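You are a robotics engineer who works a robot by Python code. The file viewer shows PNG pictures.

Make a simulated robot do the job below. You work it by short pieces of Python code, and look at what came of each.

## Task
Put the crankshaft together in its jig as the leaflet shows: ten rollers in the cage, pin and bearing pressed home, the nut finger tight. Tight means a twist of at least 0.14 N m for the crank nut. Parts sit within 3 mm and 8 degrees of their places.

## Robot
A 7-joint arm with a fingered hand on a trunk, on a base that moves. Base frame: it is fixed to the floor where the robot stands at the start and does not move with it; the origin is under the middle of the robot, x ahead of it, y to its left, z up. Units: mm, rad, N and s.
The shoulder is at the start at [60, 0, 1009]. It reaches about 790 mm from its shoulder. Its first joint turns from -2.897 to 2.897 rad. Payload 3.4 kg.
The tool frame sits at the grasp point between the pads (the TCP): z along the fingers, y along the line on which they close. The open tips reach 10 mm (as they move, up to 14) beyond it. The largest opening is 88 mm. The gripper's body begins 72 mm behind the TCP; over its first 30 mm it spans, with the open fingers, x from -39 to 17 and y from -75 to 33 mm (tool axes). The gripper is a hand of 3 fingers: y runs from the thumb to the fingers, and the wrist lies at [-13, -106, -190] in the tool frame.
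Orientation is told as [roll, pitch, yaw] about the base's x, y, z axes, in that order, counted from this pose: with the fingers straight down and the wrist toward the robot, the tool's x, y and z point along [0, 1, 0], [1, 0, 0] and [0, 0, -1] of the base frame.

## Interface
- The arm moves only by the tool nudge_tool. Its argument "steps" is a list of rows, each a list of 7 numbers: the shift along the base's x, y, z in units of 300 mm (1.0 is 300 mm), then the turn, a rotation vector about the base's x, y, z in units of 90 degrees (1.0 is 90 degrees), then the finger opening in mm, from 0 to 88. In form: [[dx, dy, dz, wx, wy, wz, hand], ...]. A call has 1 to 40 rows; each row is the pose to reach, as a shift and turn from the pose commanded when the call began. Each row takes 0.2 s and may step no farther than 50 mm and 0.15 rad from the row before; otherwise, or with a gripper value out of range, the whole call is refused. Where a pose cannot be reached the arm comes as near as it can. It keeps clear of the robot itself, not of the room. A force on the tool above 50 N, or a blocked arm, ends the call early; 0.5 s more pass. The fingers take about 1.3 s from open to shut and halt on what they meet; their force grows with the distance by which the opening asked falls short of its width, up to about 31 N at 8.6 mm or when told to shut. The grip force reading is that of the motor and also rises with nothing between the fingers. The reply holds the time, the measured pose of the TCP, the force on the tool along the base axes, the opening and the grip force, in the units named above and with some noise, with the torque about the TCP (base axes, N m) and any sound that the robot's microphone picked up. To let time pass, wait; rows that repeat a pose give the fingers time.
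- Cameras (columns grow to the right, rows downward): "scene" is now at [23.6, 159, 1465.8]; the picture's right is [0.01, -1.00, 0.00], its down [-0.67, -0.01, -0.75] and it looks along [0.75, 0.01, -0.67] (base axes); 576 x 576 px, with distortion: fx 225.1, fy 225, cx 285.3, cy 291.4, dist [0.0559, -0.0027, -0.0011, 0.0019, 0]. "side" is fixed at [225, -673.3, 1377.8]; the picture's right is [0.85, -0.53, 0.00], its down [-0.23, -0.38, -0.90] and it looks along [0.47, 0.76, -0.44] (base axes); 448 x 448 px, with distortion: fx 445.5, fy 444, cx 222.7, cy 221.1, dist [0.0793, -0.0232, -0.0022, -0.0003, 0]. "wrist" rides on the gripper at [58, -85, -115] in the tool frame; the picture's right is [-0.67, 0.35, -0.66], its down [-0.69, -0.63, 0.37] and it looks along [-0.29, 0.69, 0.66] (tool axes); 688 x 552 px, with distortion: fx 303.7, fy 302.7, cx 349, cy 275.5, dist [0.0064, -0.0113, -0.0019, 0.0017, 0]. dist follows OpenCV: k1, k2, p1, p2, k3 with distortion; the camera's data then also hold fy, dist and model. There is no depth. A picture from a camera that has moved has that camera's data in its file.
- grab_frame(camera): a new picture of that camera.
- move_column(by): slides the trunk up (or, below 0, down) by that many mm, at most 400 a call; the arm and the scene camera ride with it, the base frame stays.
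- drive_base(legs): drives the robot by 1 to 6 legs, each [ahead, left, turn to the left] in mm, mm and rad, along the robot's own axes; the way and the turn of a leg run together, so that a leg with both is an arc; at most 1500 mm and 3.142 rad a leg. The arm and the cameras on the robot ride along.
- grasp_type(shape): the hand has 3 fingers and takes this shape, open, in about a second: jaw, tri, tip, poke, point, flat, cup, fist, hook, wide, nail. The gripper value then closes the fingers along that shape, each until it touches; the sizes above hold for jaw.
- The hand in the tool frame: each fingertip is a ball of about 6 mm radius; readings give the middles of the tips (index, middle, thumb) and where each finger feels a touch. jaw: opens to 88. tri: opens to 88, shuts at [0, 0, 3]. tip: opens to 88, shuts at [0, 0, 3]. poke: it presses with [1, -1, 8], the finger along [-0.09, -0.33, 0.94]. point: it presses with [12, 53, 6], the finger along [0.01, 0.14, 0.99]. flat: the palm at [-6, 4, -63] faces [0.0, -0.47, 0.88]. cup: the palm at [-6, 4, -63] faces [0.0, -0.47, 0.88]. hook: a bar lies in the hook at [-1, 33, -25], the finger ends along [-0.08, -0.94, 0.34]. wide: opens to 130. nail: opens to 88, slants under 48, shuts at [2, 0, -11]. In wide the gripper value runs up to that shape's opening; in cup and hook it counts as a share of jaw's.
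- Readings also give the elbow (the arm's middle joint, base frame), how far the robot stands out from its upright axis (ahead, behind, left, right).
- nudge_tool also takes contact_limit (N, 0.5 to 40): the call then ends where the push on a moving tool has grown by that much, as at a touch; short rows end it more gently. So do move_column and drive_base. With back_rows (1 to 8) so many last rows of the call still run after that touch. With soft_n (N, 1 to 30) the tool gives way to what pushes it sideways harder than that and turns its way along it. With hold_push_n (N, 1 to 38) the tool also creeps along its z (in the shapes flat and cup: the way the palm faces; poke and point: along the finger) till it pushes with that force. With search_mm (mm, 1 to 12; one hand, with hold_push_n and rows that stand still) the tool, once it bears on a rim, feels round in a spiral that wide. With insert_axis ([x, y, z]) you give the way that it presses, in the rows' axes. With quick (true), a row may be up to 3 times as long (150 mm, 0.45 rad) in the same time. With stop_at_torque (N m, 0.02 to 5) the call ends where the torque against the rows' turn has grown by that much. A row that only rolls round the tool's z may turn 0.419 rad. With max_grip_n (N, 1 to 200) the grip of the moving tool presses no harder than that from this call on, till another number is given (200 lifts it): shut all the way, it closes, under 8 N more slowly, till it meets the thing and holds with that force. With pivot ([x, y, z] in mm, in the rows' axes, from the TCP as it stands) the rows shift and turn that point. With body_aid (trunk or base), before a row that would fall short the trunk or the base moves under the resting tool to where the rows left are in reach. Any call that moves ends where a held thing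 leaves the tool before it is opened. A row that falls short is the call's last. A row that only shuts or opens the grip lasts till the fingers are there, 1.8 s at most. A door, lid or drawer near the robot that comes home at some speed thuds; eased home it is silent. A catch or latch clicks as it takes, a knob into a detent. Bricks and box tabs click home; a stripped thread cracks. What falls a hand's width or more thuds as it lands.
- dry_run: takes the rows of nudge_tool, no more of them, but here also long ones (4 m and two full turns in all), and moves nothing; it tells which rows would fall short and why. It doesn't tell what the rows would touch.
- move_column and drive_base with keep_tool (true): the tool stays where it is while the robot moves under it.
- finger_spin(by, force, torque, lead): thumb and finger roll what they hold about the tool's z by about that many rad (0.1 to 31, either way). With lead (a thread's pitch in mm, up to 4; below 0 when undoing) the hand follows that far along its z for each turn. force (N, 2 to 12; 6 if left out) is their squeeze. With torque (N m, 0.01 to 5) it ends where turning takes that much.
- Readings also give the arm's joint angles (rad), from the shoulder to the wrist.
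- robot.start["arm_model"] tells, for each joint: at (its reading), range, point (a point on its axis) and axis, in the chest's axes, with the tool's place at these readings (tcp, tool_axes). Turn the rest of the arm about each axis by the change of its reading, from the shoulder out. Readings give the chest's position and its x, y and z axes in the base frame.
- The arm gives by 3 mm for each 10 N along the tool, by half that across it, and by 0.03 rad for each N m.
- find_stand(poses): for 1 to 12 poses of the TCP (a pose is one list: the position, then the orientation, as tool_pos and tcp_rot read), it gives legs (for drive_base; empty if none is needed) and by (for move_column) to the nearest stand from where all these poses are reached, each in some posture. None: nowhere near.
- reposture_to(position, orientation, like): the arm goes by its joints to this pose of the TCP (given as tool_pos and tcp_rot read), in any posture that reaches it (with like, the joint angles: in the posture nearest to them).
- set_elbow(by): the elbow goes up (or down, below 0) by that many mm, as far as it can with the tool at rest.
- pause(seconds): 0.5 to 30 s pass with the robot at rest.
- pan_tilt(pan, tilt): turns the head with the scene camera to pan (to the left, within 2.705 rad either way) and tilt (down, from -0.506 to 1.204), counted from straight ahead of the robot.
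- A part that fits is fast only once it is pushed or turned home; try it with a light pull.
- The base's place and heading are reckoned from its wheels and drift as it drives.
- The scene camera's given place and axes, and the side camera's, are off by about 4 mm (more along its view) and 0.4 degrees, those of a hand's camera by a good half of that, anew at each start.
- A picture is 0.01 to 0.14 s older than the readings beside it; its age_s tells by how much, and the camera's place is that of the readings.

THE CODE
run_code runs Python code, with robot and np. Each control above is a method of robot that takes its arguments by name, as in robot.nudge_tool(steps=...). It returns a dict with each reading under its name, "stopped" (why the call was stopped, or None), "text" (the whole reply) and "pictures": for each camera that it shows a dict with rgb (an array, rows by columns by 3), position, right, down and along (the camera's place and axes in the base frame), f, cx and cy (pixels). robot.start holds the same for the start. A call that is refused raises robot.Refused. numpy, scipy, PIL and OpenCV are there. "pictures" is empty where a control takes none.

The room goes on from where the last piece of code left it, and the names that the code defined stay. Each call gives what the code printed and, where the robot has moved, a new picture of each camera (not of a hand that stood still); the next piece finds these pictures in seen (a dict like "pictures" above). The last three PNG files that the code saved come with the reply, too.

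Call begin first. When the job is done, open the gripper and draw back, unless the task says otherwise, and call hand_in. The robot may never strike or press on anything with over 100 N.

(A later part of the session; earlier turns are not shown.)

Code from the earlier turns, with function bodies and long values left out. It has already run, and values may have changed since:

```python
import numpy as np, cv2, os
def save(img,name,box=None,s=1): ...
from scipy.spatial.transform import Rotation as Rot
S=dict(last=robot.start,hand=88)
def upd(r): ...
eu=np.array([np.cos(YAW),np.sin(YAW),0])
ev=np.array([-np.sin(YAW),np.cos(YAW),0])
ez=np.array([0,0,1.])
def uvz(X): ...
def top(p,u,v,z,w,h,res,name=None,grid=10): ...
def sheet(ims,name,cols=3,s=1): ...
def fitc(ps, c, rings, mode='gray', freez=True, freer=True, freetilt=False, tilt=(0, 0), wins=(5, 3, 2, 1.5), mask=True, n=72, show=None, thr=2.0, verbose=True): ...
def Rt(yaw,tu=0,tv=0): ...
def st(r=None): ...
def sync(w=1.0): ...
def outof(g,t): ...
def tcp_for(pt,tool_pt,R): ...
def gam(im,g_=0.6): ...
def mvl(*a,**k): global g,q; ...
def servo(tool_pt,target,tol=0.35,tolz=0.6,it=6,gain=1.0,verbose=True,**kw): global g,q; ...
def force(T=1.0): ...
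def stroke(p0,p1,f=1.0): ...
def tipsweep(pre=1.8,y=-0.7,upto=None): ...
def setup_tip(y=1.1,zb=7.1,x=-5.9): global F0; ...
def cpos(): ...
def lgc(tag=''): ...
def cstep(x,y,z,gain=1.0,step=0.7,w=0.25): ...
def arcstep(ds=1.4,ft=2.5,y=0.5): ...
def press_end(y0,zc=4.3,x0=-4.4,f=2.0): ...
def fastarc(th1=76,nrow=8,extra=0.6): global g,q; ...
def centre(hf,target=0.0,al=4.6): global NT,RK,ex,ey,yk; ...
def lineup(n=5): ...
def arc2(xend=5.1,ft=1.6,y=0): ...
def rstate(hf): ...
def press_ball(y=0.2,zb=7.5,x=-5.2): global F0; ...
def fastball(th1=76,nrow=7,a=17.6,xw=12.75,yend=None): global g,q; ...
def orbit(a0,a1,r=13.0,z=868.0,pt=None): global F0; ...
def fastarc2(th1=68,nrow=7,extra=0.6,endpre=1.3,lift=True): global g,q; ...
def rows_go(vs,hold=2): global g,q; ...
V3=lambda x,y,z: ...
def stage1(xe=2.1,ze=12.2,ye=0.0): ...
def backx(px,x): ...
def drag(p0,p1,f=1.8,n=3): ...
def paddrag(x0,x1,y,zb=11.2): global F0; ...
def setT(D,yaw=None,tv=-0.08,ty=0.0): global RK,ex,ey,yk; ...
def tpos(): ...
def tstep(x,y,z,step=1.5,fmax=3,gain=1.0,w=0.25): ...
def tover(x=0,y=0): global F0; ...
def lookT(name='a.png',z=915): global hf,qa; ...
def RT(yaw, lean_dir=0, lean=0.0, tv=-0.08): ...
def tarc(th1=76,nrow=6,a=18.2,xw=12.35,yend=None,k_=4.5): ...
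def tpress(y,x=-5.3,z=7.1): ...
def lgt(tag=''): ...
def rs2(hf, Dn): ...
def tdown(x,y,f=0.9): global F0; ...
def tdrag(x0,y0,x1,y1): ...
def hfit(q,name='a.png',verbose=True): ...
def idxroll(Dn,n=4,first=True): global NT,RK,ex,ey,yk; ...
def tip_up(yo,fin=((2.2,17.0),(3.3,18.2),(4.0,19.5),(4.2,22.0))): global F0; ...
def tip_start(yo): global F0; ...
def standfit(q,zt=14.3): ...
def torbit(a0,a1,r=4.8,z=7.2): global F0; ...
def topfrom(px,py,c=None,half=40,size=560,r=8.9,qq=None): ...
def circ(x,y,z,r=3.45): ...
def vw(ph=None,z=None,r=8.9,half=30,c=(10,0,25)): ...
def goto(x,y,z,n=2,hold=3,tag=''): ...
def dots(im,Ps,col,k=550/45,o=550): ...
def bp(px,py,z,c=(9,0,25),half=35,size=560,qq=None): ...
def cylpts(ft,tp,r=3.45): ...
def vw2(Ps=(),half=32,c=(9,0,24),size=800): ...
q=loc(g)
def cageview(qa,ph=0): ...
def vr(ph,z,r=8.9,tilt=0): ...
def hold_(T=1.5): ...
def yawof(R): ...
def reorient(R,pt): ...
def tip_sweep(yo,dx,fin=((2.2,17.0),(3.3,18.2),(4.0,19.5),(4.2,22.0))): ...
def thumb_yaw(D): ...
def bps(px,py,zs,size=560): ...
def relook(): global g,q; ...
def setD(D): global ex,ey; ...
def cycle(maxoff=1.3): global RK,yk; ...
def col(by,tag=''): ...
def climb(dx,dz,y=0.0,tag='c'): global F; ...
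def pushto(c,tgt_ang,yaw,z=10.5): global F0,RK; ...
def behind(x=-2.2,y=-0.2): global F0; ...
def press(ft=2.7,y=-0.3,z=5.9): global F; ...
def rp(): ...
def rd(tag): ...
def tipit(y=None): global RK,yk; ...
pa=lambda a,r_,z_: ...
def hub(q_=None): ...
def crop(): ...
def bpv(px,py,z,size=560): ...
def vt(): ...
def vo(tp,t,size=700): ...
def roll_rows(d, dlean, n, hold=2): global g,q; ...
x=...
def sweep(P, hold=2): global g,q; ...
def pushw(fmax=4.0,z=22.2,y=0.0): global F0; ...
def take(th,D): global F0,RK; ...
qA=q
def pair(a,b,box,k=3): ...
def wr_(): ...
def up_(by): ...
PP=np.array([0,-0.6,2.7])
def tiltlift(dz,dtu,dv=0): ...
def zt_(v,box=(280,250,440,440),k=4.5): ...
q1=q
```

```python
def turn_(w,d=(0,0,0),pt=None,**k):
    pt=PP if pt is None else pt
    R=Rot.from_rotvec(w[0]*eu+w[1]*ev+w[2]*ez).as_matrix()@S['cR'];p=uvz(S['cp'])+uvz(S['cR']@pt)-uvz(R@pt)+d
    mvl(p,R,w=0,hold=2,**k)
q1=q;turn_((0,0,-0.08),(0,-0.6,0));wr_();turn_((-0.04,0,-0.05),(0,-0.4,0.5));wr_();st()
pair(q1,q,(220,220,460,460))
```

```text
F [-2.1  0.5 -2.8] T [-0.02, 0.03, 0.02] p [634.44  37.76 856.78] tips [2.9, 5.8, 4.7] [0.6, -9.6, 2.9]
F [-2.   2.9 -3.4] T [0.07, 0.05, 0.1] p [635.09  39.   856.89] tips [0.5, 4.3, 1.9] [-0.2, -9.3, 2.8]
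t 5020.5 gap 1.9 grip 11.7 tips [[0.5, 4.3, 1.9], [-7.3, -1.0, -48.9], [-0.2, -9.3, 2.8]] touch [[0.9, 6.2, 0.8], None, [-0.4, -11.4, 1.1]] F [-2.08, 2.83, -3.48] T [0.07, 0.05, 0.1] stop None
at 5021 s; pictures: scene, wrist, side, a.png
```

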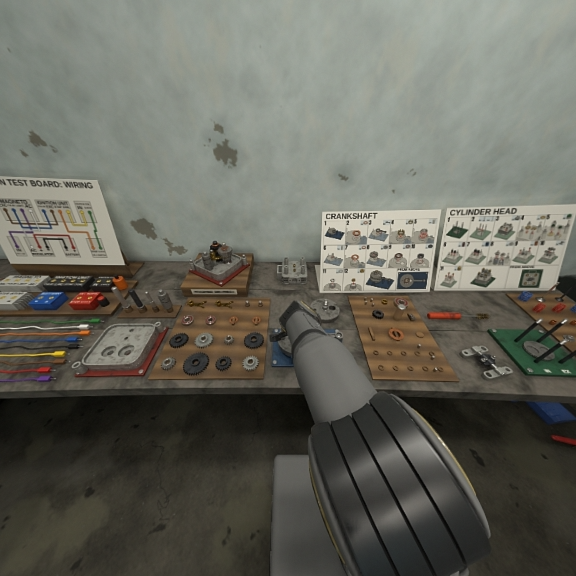

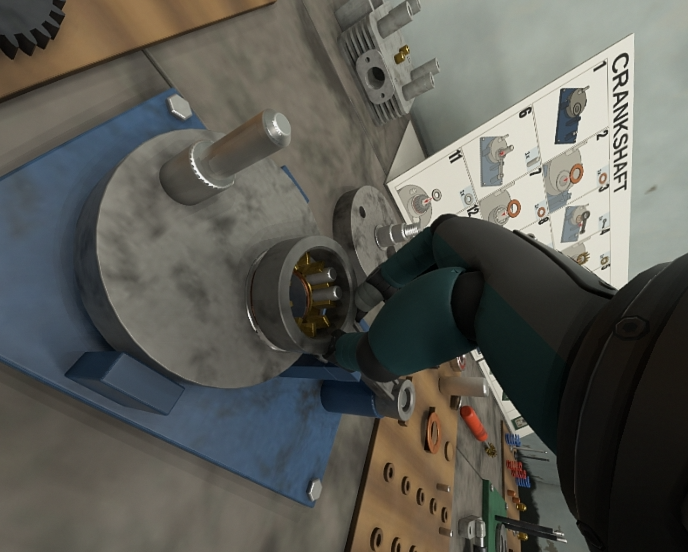

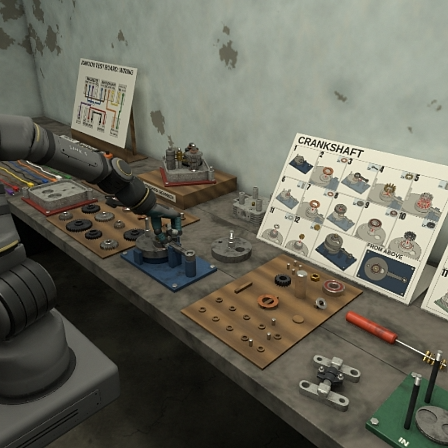

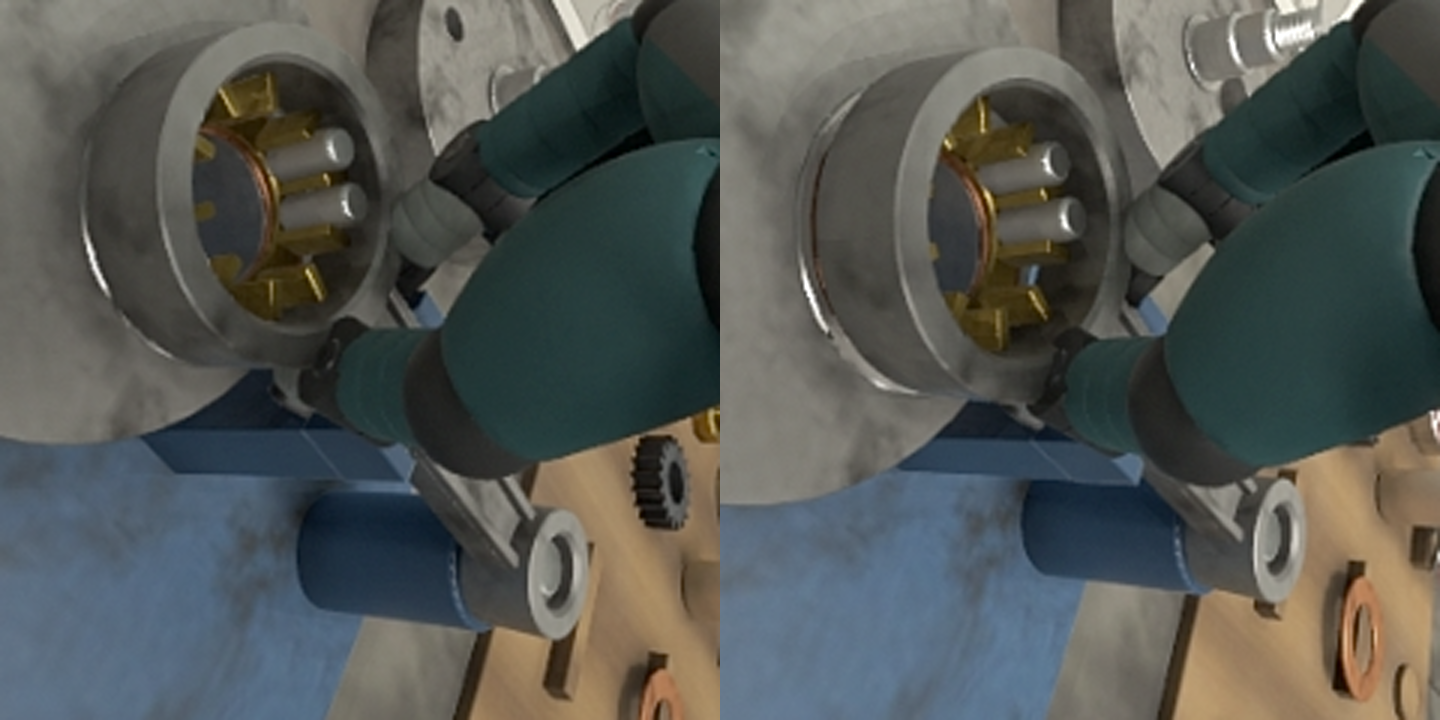

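```python
turn_((0.08,0,0.08),(0,0.5,-1.5));wr_()
mvl(hand=24,max_grip_n=40,hold=4);st()
mvl(d=(0,1,22),step=6,contact_limit=6)
R_=Rt(0,0,0);GR=np.array([634.3,8.0,856.5]);mvl(tcp_for(GR+[0,0,35],PP,R_),R_);print(S['last']['joint angles'],S['last']['elbow'])
```

```text
F [-0.6  1.7 -2.4] T [0.0, 0.03, 0.04] p [634.33  38.02 856.22] tips [0.8, 5.0, 4.3] [2.2, -9.0, 3.0]
t 5024.5 gap 25.9 grip 0.0 tips [[-0.1, 18.1, 2.9], [-6.9, -2.5, -40.1], [-0.4, -18.6, 1.5]] touch [None, None, [-5.3, -17.0, 4.2]] F [-0.55, 0.83, -0.75] T [-0.02, 0.0, 0.0] stop None
[0.522, -0.206, 0.592, 2.253, 0.133, 0.419, 0.0] [237.2, 45.0, 1204.2]
at 5027 s; pictures: scene, wrist, side
```

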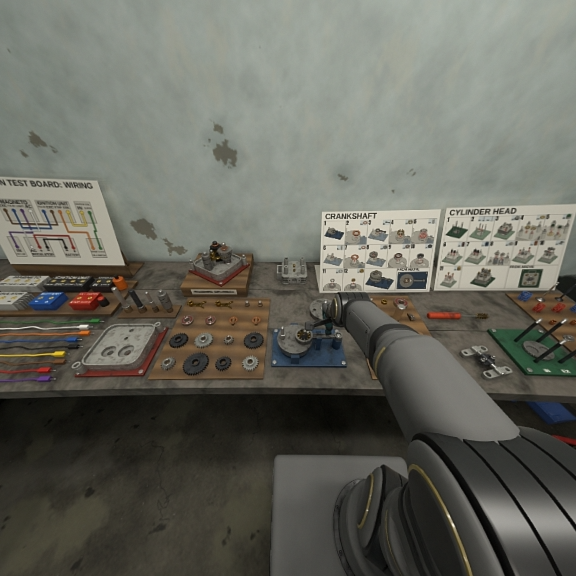

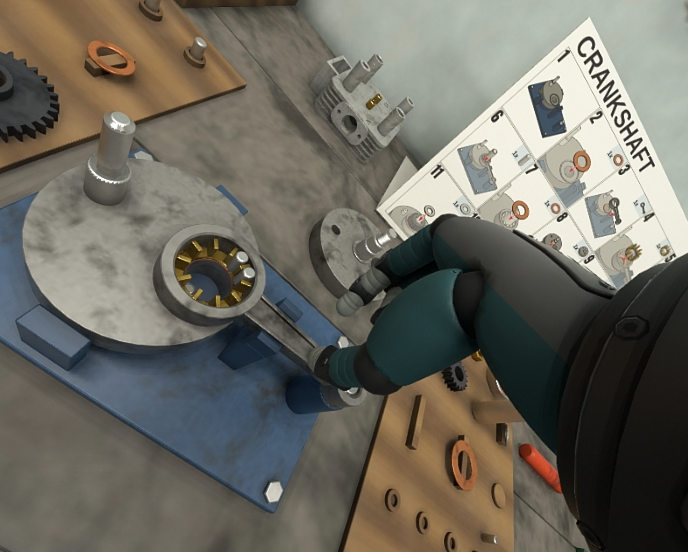

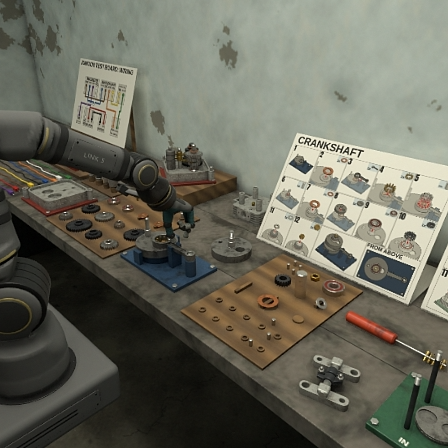

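```python
GR=np.array([634.3,10.0,856.3]);mvl(d=GR+[0,0,16]-outof(q,PP),step=10)
servo(PP,GR+[0,0,15],tol=0.6,tolz=1.5,it=3,verbose=False);F0=force(1.5)
mvl(d=GR-outof(q,PP),step=4,contact_limit=3);servo(PP,GR,tol=0.6,tolz=0.7,it=3,contact_limit=3)
mvl(hand=0,max_grip_n=9,hold=4);st();wr_();qG=q
up_(4);st();up_(4);st()
pair(qG,q,(170,190,450,470),2.5)
```

```text
err [ 0.45 -0.29  0.34] sig 0.05
t 5034.3 gap 0.0 grip 8.9 tips [[5.9, 4.9, 3.7], [-6.8, -2.8, -46.8], [-0.4, -9.4, 3.7]] touch [[9.5, 7.9, 2.8], None, None] F [-0.63, -0.83, 3.0] T [0.08, -0.35, -0.16] stop None
F [-0.9 -2.6  4.5] T [-0.02, 0.04, -0.07] p [633.93   9.15 857.23] tips [5.9, 4.9, 3.7] [0.0, -9.1, 2.7]
F [-1.1 -3.8  4.6] T [-0.02, -0.07, -0.1] p [634.26   9.02 861.3 ] tips [5.6, 4.9, 4.6] [-0.2, -9.7, 2.8]
t 5037.0 gap 0.0 grip 9.1 tips [[5.6, 4.9, 4.6], [-6.3, -1.4, -50.1], [-0.2, -9.7, 2.8]] touch [[5.8, 4.7, 4.0], None, [0.0, -9.0, 2.4]] F [-0.99, -3.91, 4.48] T [-0.02, -0.07, -0.1] stop None
F [0.6 0.7 2.2] T [0.0, 0.01, 0.02] p [635.55  10.56 868.08] tips [3.4, -8.5, -0.5] [-2.7, 6.3, -2.0]
t 5039.0 gap 0.0 grip 9.5 tips [[3.4, -8.5, -0.5], [-7.0, -0.7, -49.6], [-2.7, 6.3, -2.0]] touch None F [0.62, 0.54, 2.12] T [0.0, 0.01, 0.02] stop None
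at 5039 s; hardest force stop 64 N; pictures: scene, wrist, side, a.png
```

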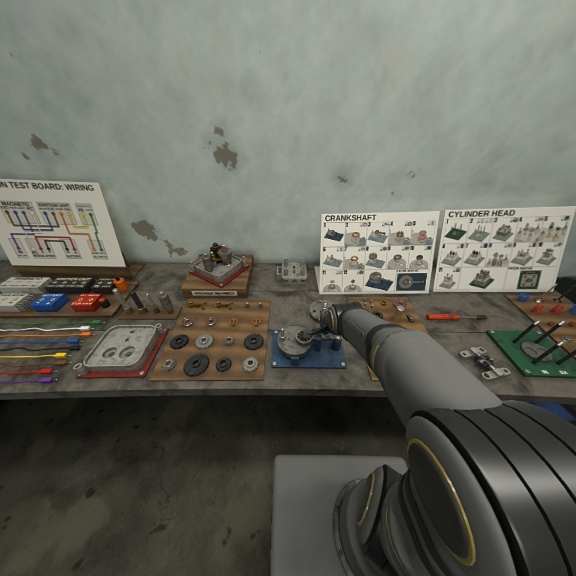

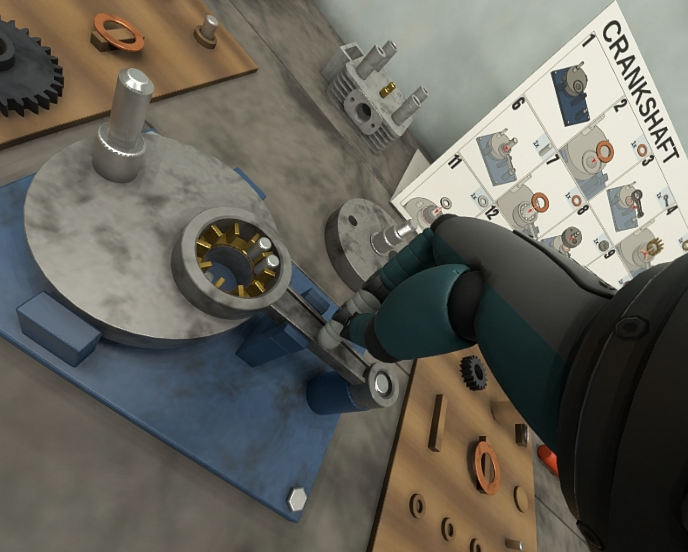

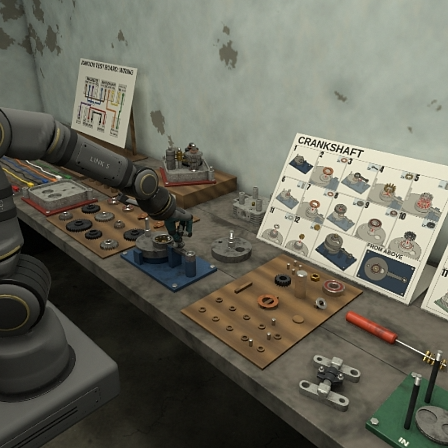

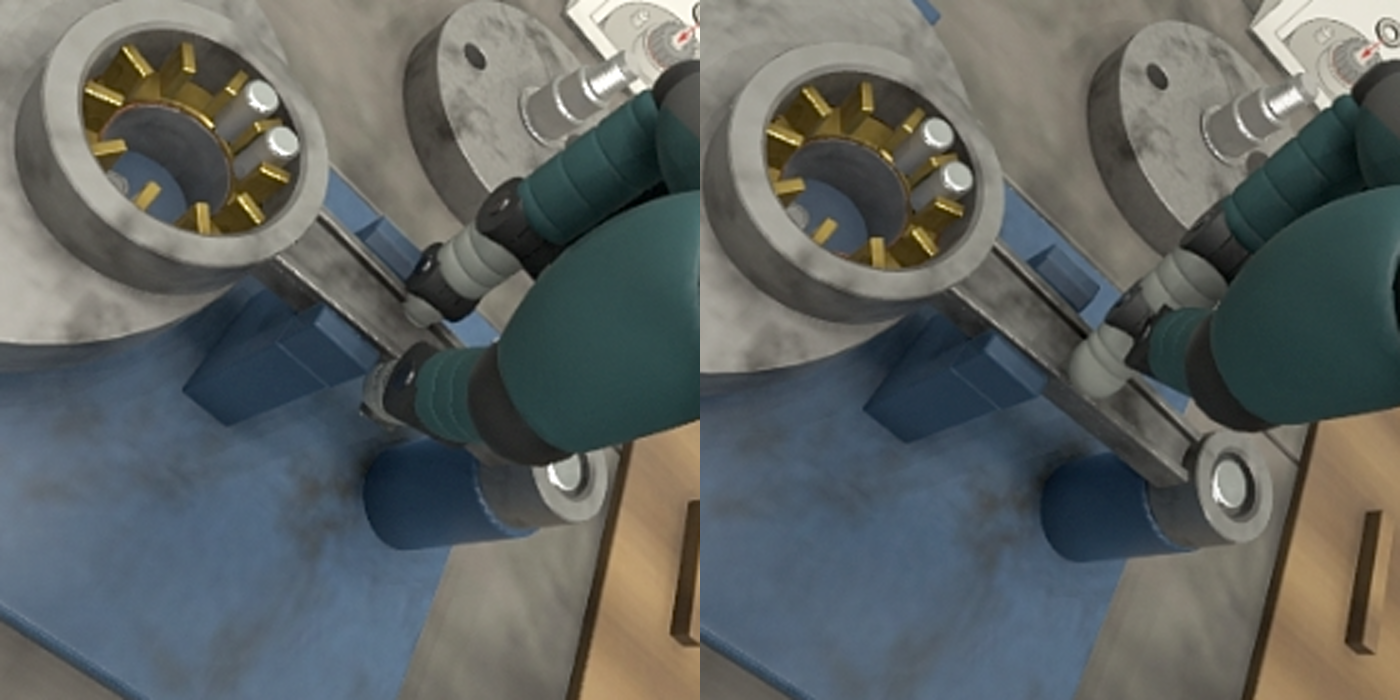

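```python
mvl(d=(0,0,50),step=8)
r=upd(robot.grasp_type(shape='hook'));S['hand']=88
r=upd(robot.grasp_type(shape='tip'));S['hand']=88;sync()
mvl(hand=40,hold=4,max_grip_n=20);st();print(S['last']['text'][-200:])
mvl((690,20,940),Rt(0,0,0));qA2=q
sheet([gam(top(qA,635,30,867.4,180,70,7),0.8),gam(top(qA2,635,30,867.4,180,70,7),0.8)],'a.png',cols=1)
```

```text
t 5045.5 gap 39.4 grip 0.1 tips [[-0.3, 26.5, 4.1], [-7.9, -3.5, -39.8], [-0.3, -27.2, 1.4]] touch None F [0.1, 0.23, -0.02] T [-0.01, -0.01, -0.01] stop None
268.0]
chest position: [198.6, 5.1, 949.3]
chest axes: [[0.9745, 0.2242, 0.0006], [-0.2242, 0.9745, -0.0006], [-0.0007, 0.0005, 1.0]]
head pan, tilt: [0.002, 0.73]
stops so far: 2, the hardest at 64 N
at 5047 s; pictures: scene, wrist, side, a.png
```

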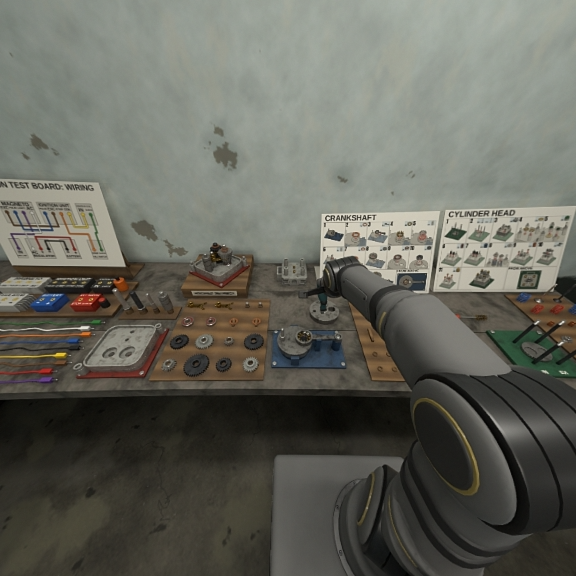

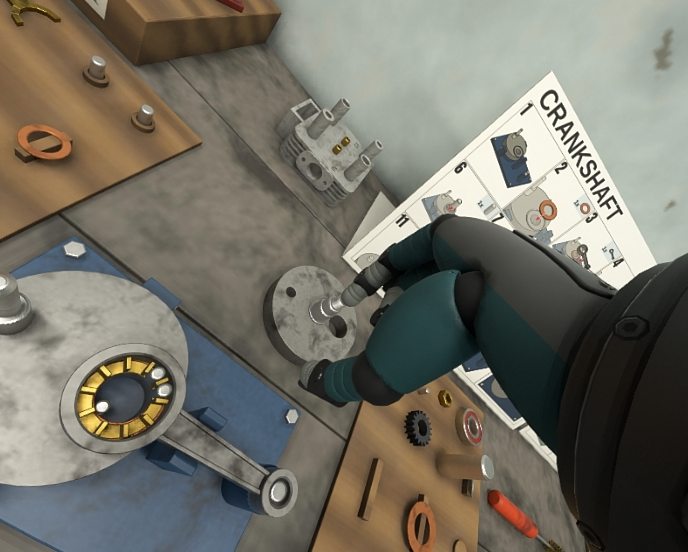

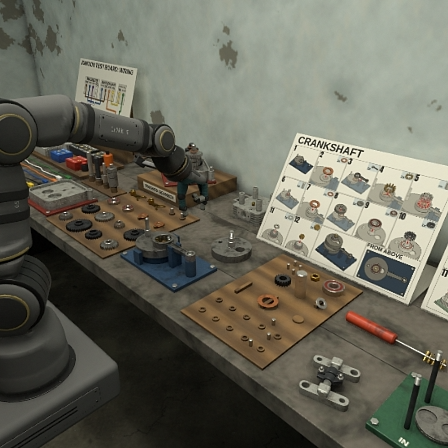

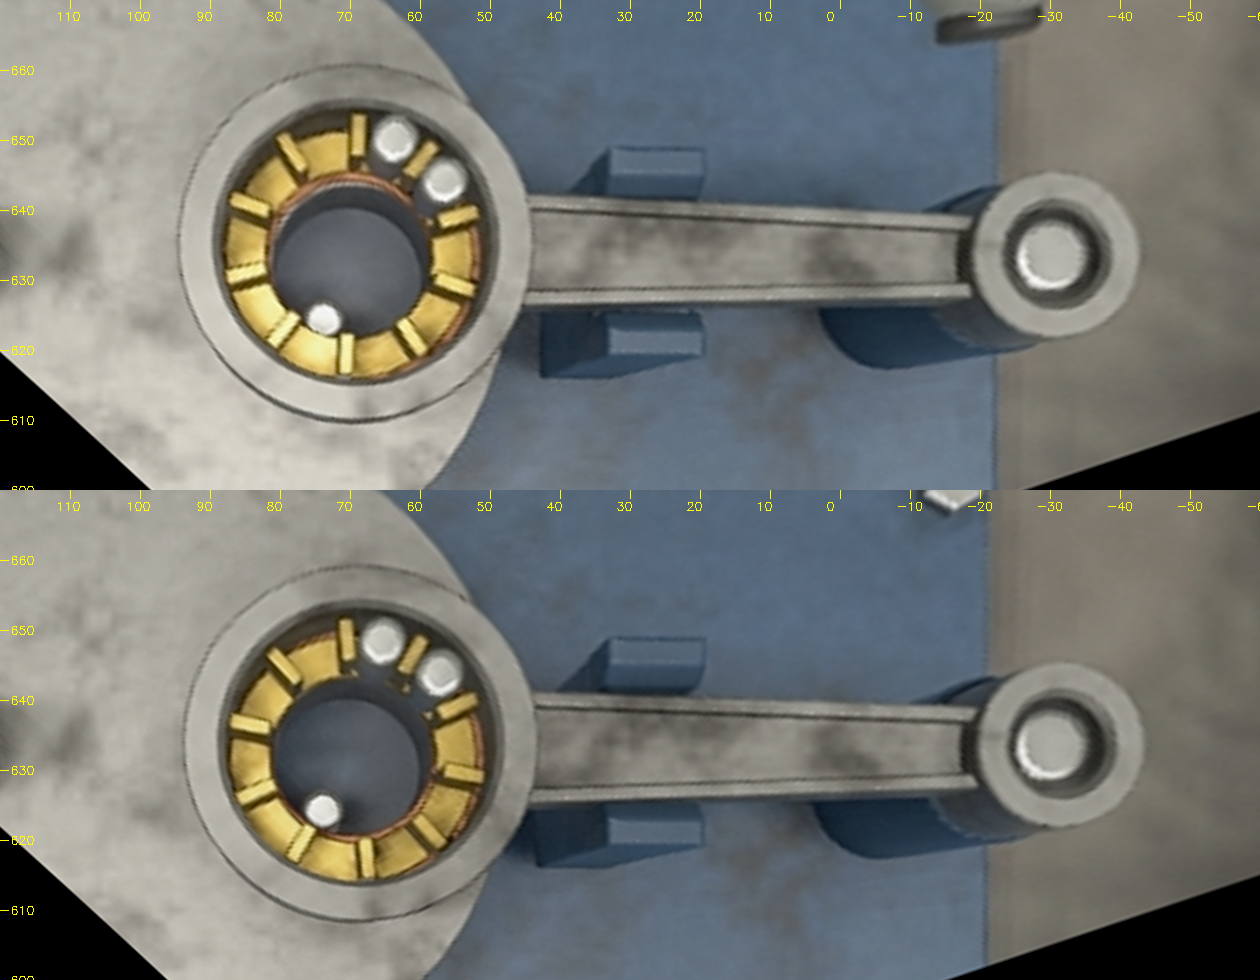

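```python
x=fitc([qA2],(633.7,-31.4,867.4),[(11.9,1,0,'near')],freez=False,freer=False,wins=(3,2,1.5),mask=False,verbose=False);print(x)
SE=np.array([633.8,-31.3,859.0]);R_=Rt(0,0,0);mvl(tcp_for(SE+[0,0,40],PP,R_),R_,hand=36);mvl(d=SE+[0,0,18]-outof(q,PP),step=10)
servo(PP,SE+[0,0,17],tol=0.6,tolz=1.5,it=3,verbose=False);F0=force(1.5)
mvl(d=SE-outof(q,PP),step=4,contact_limit=3);servo(PP,SE,tol=0.6,tolz=0.7,it=3,contact_limit=3)
mvl(hand=21,max_grip_n=40,hold=5);st();wr_();st();qG=q
save(zt_(q,(250,230,450,450),4),'a.png')
```

```text
Traceback (most recent call last):
  File "code472", line 1, in <module>
    x=fitc([qA2],(633.7,-31.4,867.4),[(11.9,1,0,'near')],freez=False,freer=False,wins=(3,2,1.5),mask=False,verbose=False);print(x)
  File "code13", line 29, in fitc
    a=projn(p,circ(x[:3],x[5+j],th,x[3:5],dz));t=projn(p,circ(x[:3],x[5+j],th+.01,x[3:5],dz))-a
              ~~~~^^^^^^^^^^^^^^^^^^^^^^^^^^^
TypeError: circ() takes from 3 to 4 positional arguments but 5 were given
at 5047 s; pictures: none, as the robot has not moved
```

```python
_circ_h=circ
def circ(c,r,th,*a,**k):
    if np.ndim(c)==0: return _circ_h(c,r,th,*a,**k)
    tilt=a[0] if len(a)>0 else k.get('tilt',(0,0));dz=a[1] if len(a)>1 else k.get('dz',0)
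    Rm=Rot.from_rotvec([tilt[0],tilt[1],0]).as_matrix();P=np.c_[r*np.cos(th),r*np.sin(th),dz*np.ones(len(th))]@Rm.T+np.array(c,float)
    return P@np.array([eu,ev,ez])
x=fitc([qA2],(633.7,-31.4,867.4),[(11.9,1,0,'near')],freez=False,freer=False,wins=(3,2,1.5),mask=False,verbose=False);print(x)
SE=np.array([633.8,-31.3,859.0]);R_=Rt(0,0,0);mvl(tcp_for(SE+[0,0,40],PP,R_),R_,hand=36);mvl(d=SE+[0,0,18]-outof(q,PP),step=10)
servo(PP,SE+[0,0,17],tol=0.6,tolz=1.5,it=3,verbose=False);F0=force(1.5)
mvl(d=SE-outof(q,PP),step=4,contact_limit=3);servo(PP,SE,tol=0.6,tolz=0.7,it=3,contact_limit=3)
mvl(hand=21,max_grip_n=40,hold=5);st();wr_();st();qG=q
save(zt_(q,(250,230,450,450),4),'a.png')
```

```text
[633.7  -31.78 867.4    0.     0.    11.9 ]
  err [-1.04 -0.39  0.02] sig 0.07
  err [0.47 0.17 0.21] sig 0.07
t 5055.9 gap 19.5 grip 0.5 tips [[0.4, 15.4, 3.5], [-6.8, -2.4, -41.3], [-0.2, -17.0, 3.2]] touch None F [0.33, -0.56, 3.08] T [0.0, 0.03, -0.01] stop None
F [ 0.  -0.9  2. ] T [-0.03, -0.02, -0.01] p [633.22 -31.48 859.6 ] tips [-0.4, 16.5, 4.5] [-0.1, -18.6, 1.9]
t 5059.4 gap 20.3 grip 0.7 tips [[-0.4, 16.5, 4.5], [-6.6, -3.2, -41.1], [-0.1, -18.6, 1.9]] touch None F [-0.17, -0.69, 1.95] T [-0.03, -0.02, -0.01] stop None
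at 5059 s; pictures: scene, wrist, side, a.png
```

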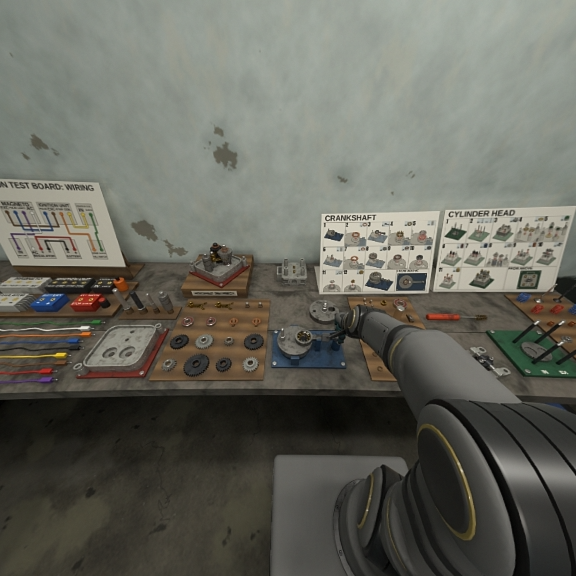

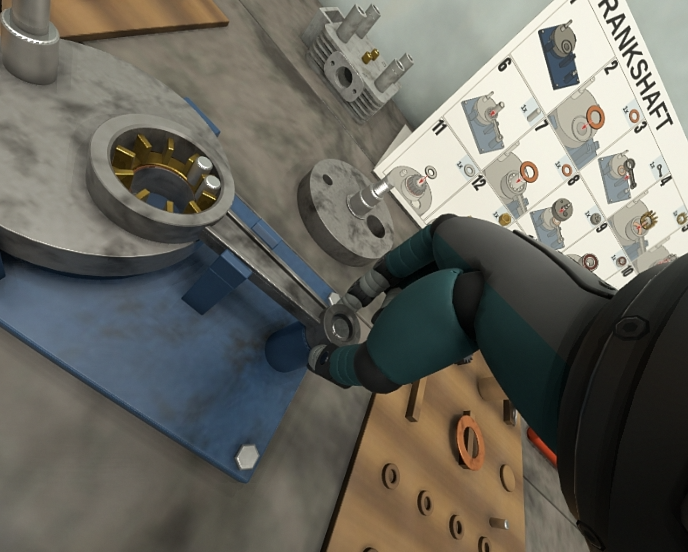

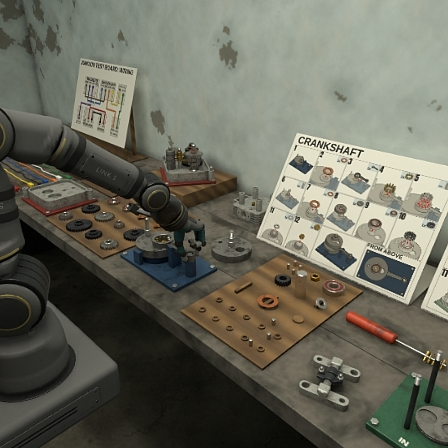

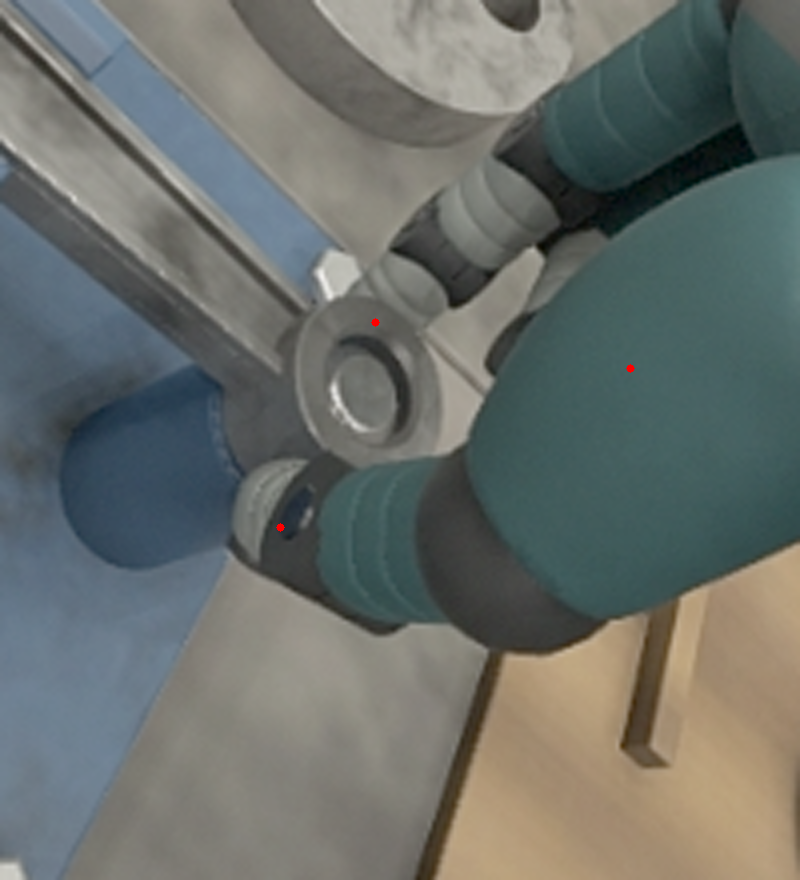

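```python
mvl(hand=17,hold=5);st();wr_();st();qG=q;print(S['last']['text'])
save(zt_(q,(250,230,450,450),4),'a.png')
```

```text
t 5062.1 gap 16.5 grip 2.2 tips [[0.6, 14.0, 4.2], [-7.5, -3.3, -42.2], [0.4, -17.2, 2.7]] touch None F [0.41, -1.59, 3.77] T [0.04, 0.1, 0.01] stop None
F [ 1.2 -1.5  5.7] T [-0.01, 0.25, 0.0] p [633.64 -31.48 861.2 ] tips [0.0, 11.8, 3.1] [0.4, -17.2, 2.7]
t 5063.6 gap 13.2 grip 1.3 tips [[0.0, 11.8, 3.1], [-7.4, -1.6, -42.9], [0.4, -17.2, 2.7]] touch [[-0.3, 10.0, 3.1], None, [0.3, -13.5, 3.3]] F [1.01, -1.32, 5.65] T [-0.01, 0.25, 0.0] stop None
clock: 5063.6
tool_pos: [625.7, 110.4, 863.3]
tcp_rot: [-0.002, -0.004, 0.221]
ft_force: [1.8, -0.4, 2.4]
mean force: [1.01, -1.32, 5.65]
ft_torque: [-0.01, 0.25, 0.0]
finger_gap: 13.2
grip_force: 1.3
shape: tip
fingertips: [[0.0, 11.8, 3.1], [-7.4, -1.6, -42.9], [0.4, -17.2, 2.7]]
touch: [[-0.3, 10.0, 3.1], -, [0.3, -13.5, 3.3]]
joint angles: [0.522, -0.126, 0.482, 2.33, 0.246, 0.281, -0.234]
elbow: [260.8, 33.3, 1215.6]
trunk travel left (down, up): [-424.0, 166.0]
robot x, y, heading: [198.4, 5.4, 0.224]
stands out: [475.0, 267.0, 274.0, 268.0]
chest position: [198.4, 4.9, 949.4]
chest axes: [[0.9745, 0.2242, 0.0009], [-0.2242, 0.9745, -0.0005], [-0.001, 0.0002, 1.0]]
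head pan, tilt: [0.002, 0.73]
stops so far: 2, the hardest at 64 N
at 5064 s; pictures: scene, wrist, side, a.png
```

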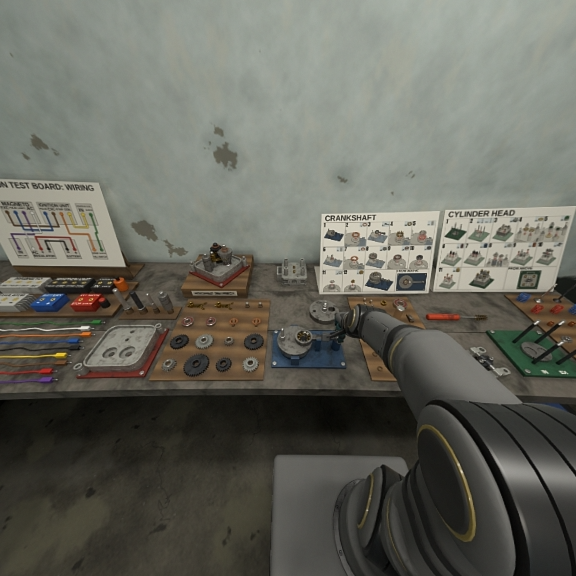

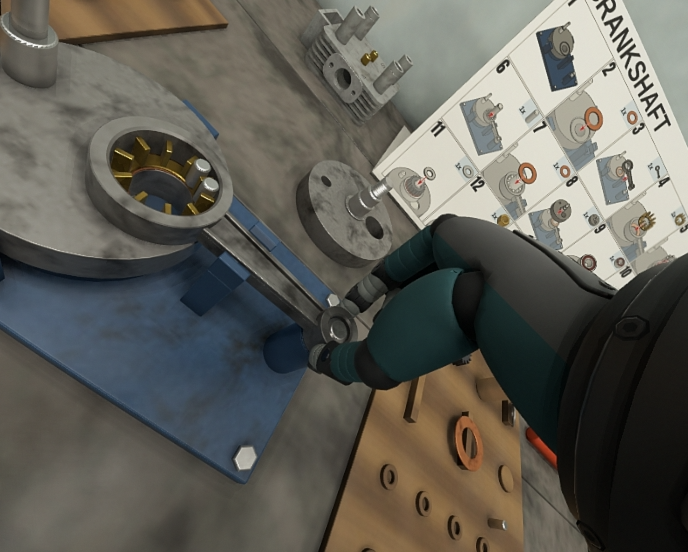

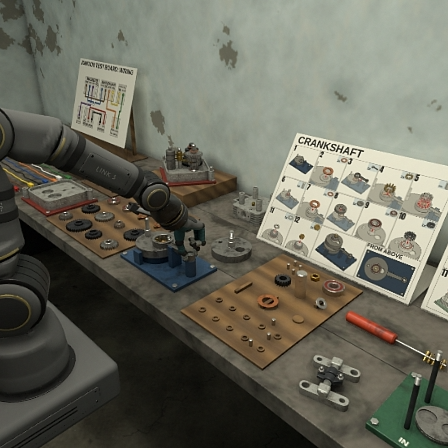

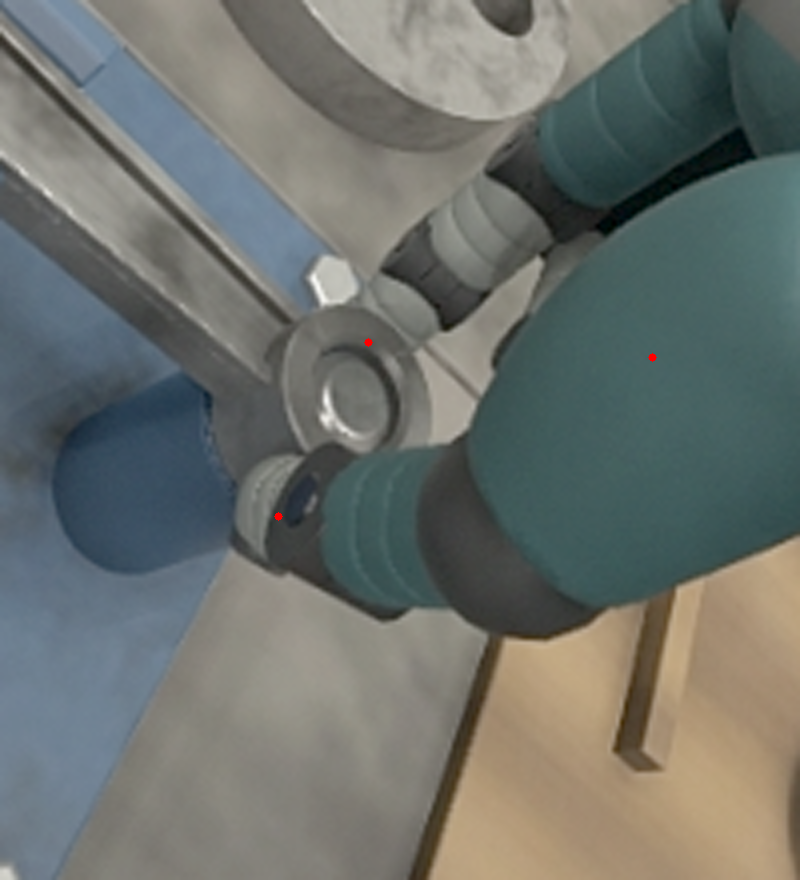

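```python
mvl(hand=40,hold=4);st();mvl(d=(0,0,60),step=10)
r=upd(robot.move_column(by=-60.0,keep_tool=True));sync();print(r['joint angles'])
R_=Rt(0,0,0);mvl((790,-290,935),R_);V1=q;print(q['nin'],q['sig'])
mvl((830,-330,935),R_);V2=q;print(q['nin'],q['sig'])
mvl((800,-250,935),R_);V3_=q;print(q['nin'],q['sig'])
sheet([gam(top(v,770,-260,z,150,150,4.5),0.8) for v,z in((V1,862),(V2,862),(V3_,862),(V3_,812))],'a.png',cols=2)
```

```text
t 5065.8 gap 36.6 grip 0.1 tips [[0.1, 26.3, 3.8], [-8.2, -2.6, -39.9], [-0.3, -26.6, 2.7]] touch None F [0.3, -0.28, 1.12] T [0.01, 0.01, 0.0] stop None
[0.55, -0.309, 0.442, 2.087, 0.274, 0.698, -0.23]
240 0.11040931859600578
at [ 803.87 -306.15  932.91] cmd [ 804.04 -306.3   933.42] t 5072.8 gap 36.6 grip 0.1 tips [[0.1, 26.3, 3.8], [-8.2, -2.6, -39.9], [-0.3, -26.6, 2.7]] touch None F [0.3, 0.2, 0.5] T [-0.04, -0.01, -0.01] stop None
236 0.10242371374795982
258 0.09169080199028899
at 5074 s; pictures: scene, wrist, side, a.png
```

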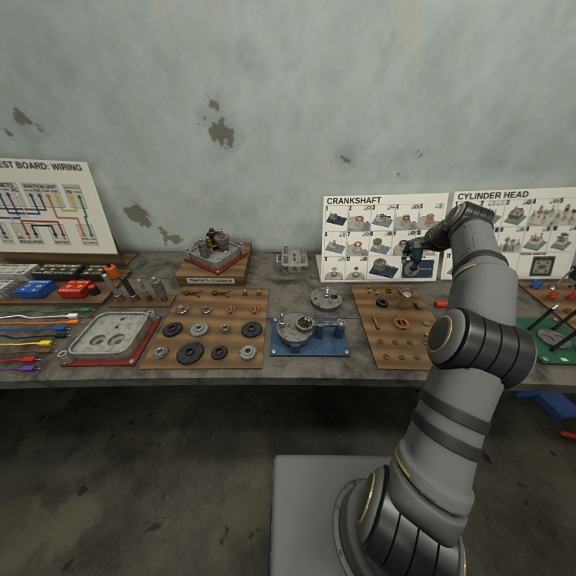

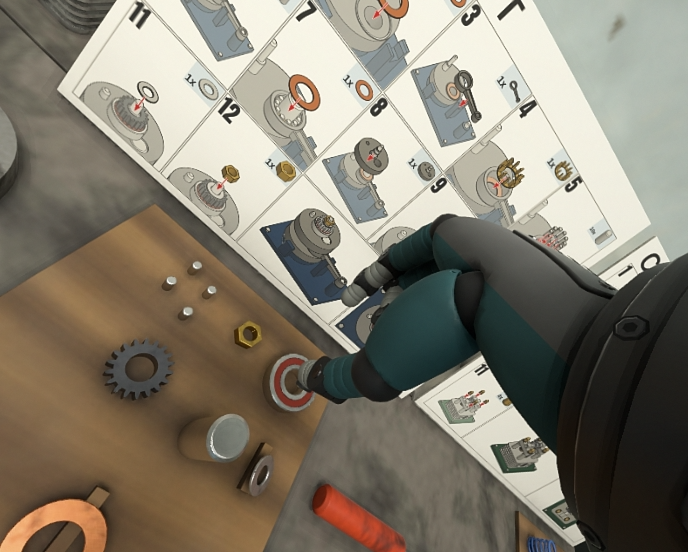

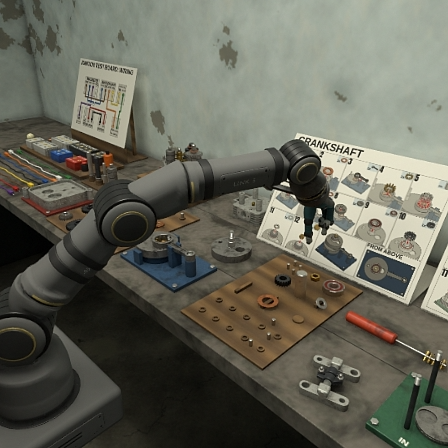

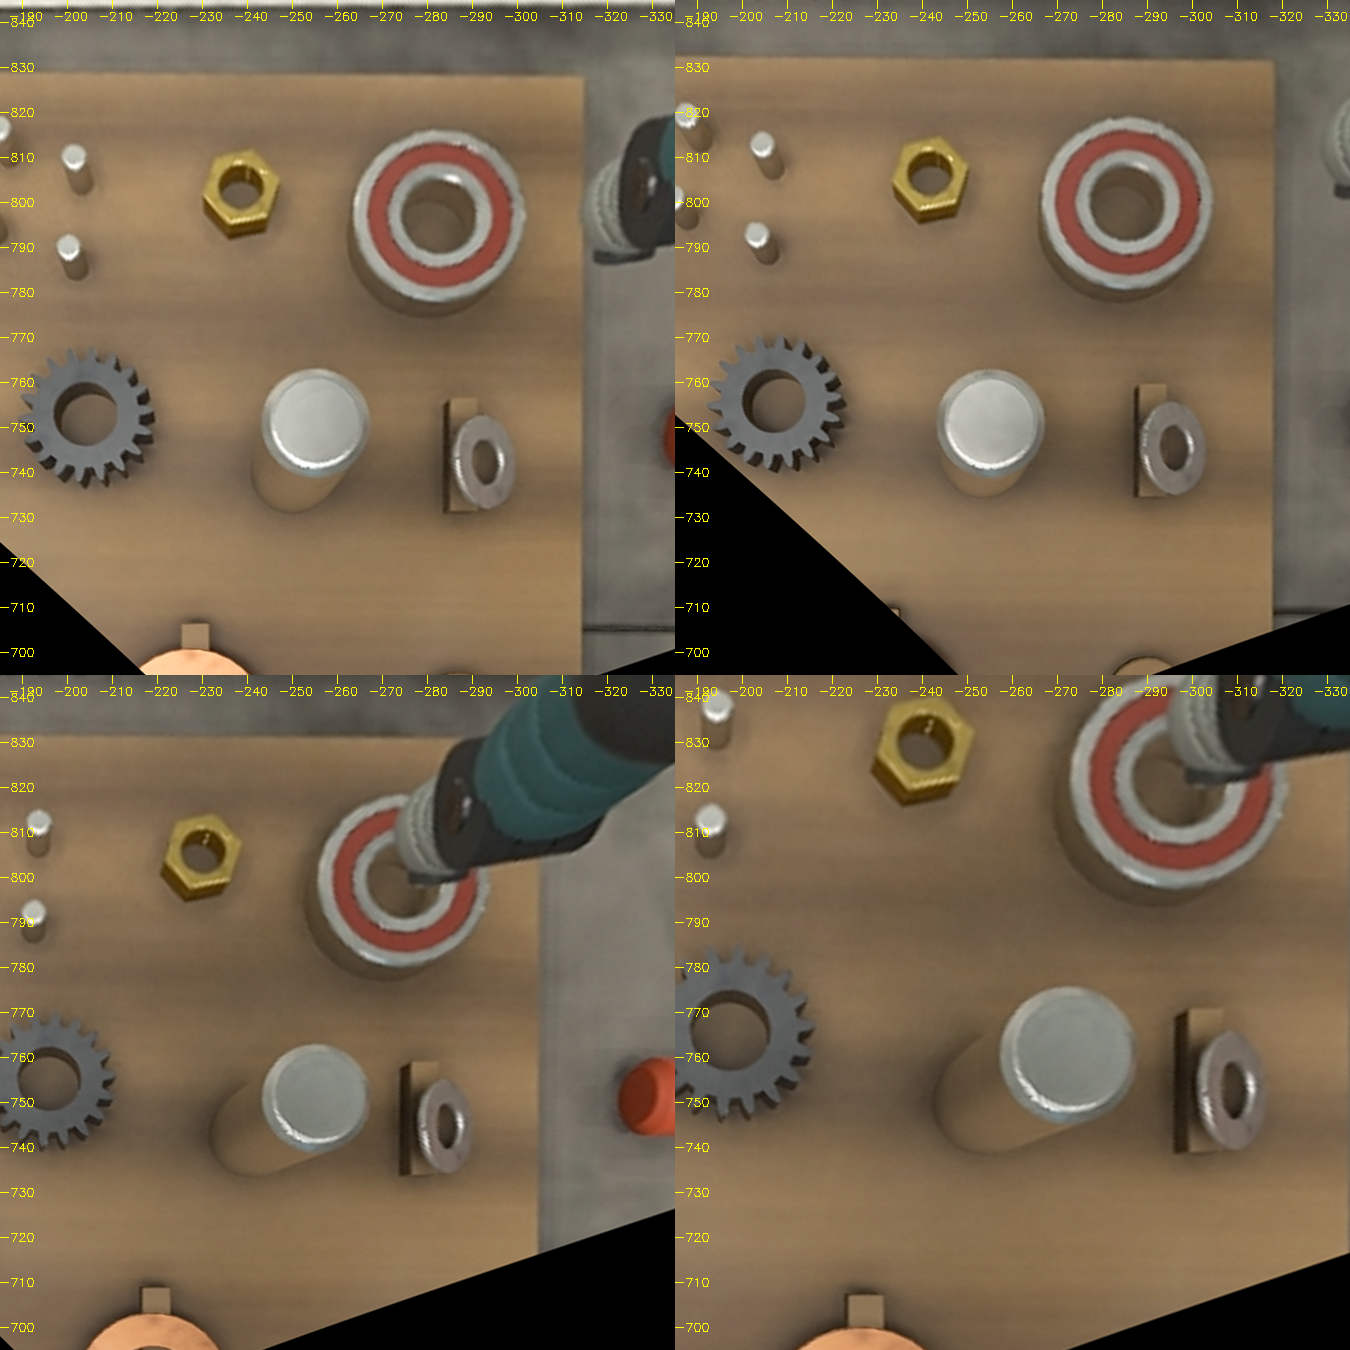

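```python
xp=fitc([V1,V2,V3_],(751,-255.2,861.5),[(11.9,1,0,'far')],freez=True,freer=True,wins=(3,2,1.5),mask=False);PINC=np.array([xp[0],xp[1],862.0])
SE=PINC+[0,0,-8.5];mvl(tcp_for(SE+[0,0,40],PP,R_),R_,hand=36);mvl(d=SE+[0,0,18]-outof(q,PP),step=10)
servo(PP,SE+[0,0,17],tol=0.7,tolz=1.5,it=3,verbose=False);F0=force(1.0)
mvl(d=SE-outof(q,PP),step=4,contact_limit=3);servo(PP,SE,tol=0.6,tolz=0.7,it=3,contact_limit=3)
mvl(hand=21,max_grip_n=40,hold=5);st();wr_();st()
mvl(hand=17,hold=5);st();wr_();st()
save(zt_(q,(250,230,450,450),4),'a.png')
```

```text
c [ 750.74 -255.07  862.55] tilt [0. 0.] dia [24.08] n 101 med 0.11
  err [-1.02 -0.71 -0.45] sig 0.08
  err [0.15 0.19 0.71] sig 0.07
  err [ 0.3   0.1  -0.11] sig 0.07
t 5084.1 gap 20.2 grip 0.0 tips [[0.0, 16.2, 4.3], [-8.2, -2.6, -39.9], [0.3, -16.6, 2.1]] touch [[-0.7, 11.4, 4.1], None, [-0.2, -11.2, 2.4]] F [-0.21, -0.02, 0.1] T [-0.01, 0.01, 0.02] stop None
F [-0.6 -0.1  0. ] T [-0.03, -0.01, 0.01] p [ 750.37 -255.18  853.25] tips [0.2, 17.0, 3.6] [0.3, -16.6, 2.1]
t 5084.9 gap 23.8 grip 9.5 tips [[0.2, 17.0, 3.6], [-8.2, -2.6, -39.9], [0.3, -16.6, 2.1]] touch [[0.4, 12.2, 2.9], None, [0.1, -11.5, 2.7]] F [-0.35, -0.15, -0.05] T [-0.03, -0.01, 0.01] stop None
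t 5086.3 gap 18.4 grip 8.3 tips [[-0.7, 15.4, 2.9], [-8.4, -1.4, -50.2], [0.1, -16.3, 2.7]] touch [[0.3, 11.2, 2.6], None, [-1.0, -10.7, 3.0]] F [-0.11, -0.32, -0.09] T [-0.01, -0.05, -0.01] stop None
F [-0.4 -0.3  0.1] T [0.03, 0.0, 0.0] p [ 750.41 -255.16  853.67] tips [0.2, 15.5, 3.7] [0.1, -16.3, 2.7]
t 5087.1 gap 20.0 grip 13.7 tips [[0.2, 15.5, 3.7], [-8.4, -1.4, -50.2], [0.1, -16.3, 2.7]] touch [[0.3, 12.1, 2.6], None, [-0.3, -10.8, 1.7]] F [-0.13, -0.35, 0.03] T [0.03, 0.0, 0.0] stop None
at 5087 s; pictures: scene, wrist, side, a.png
```

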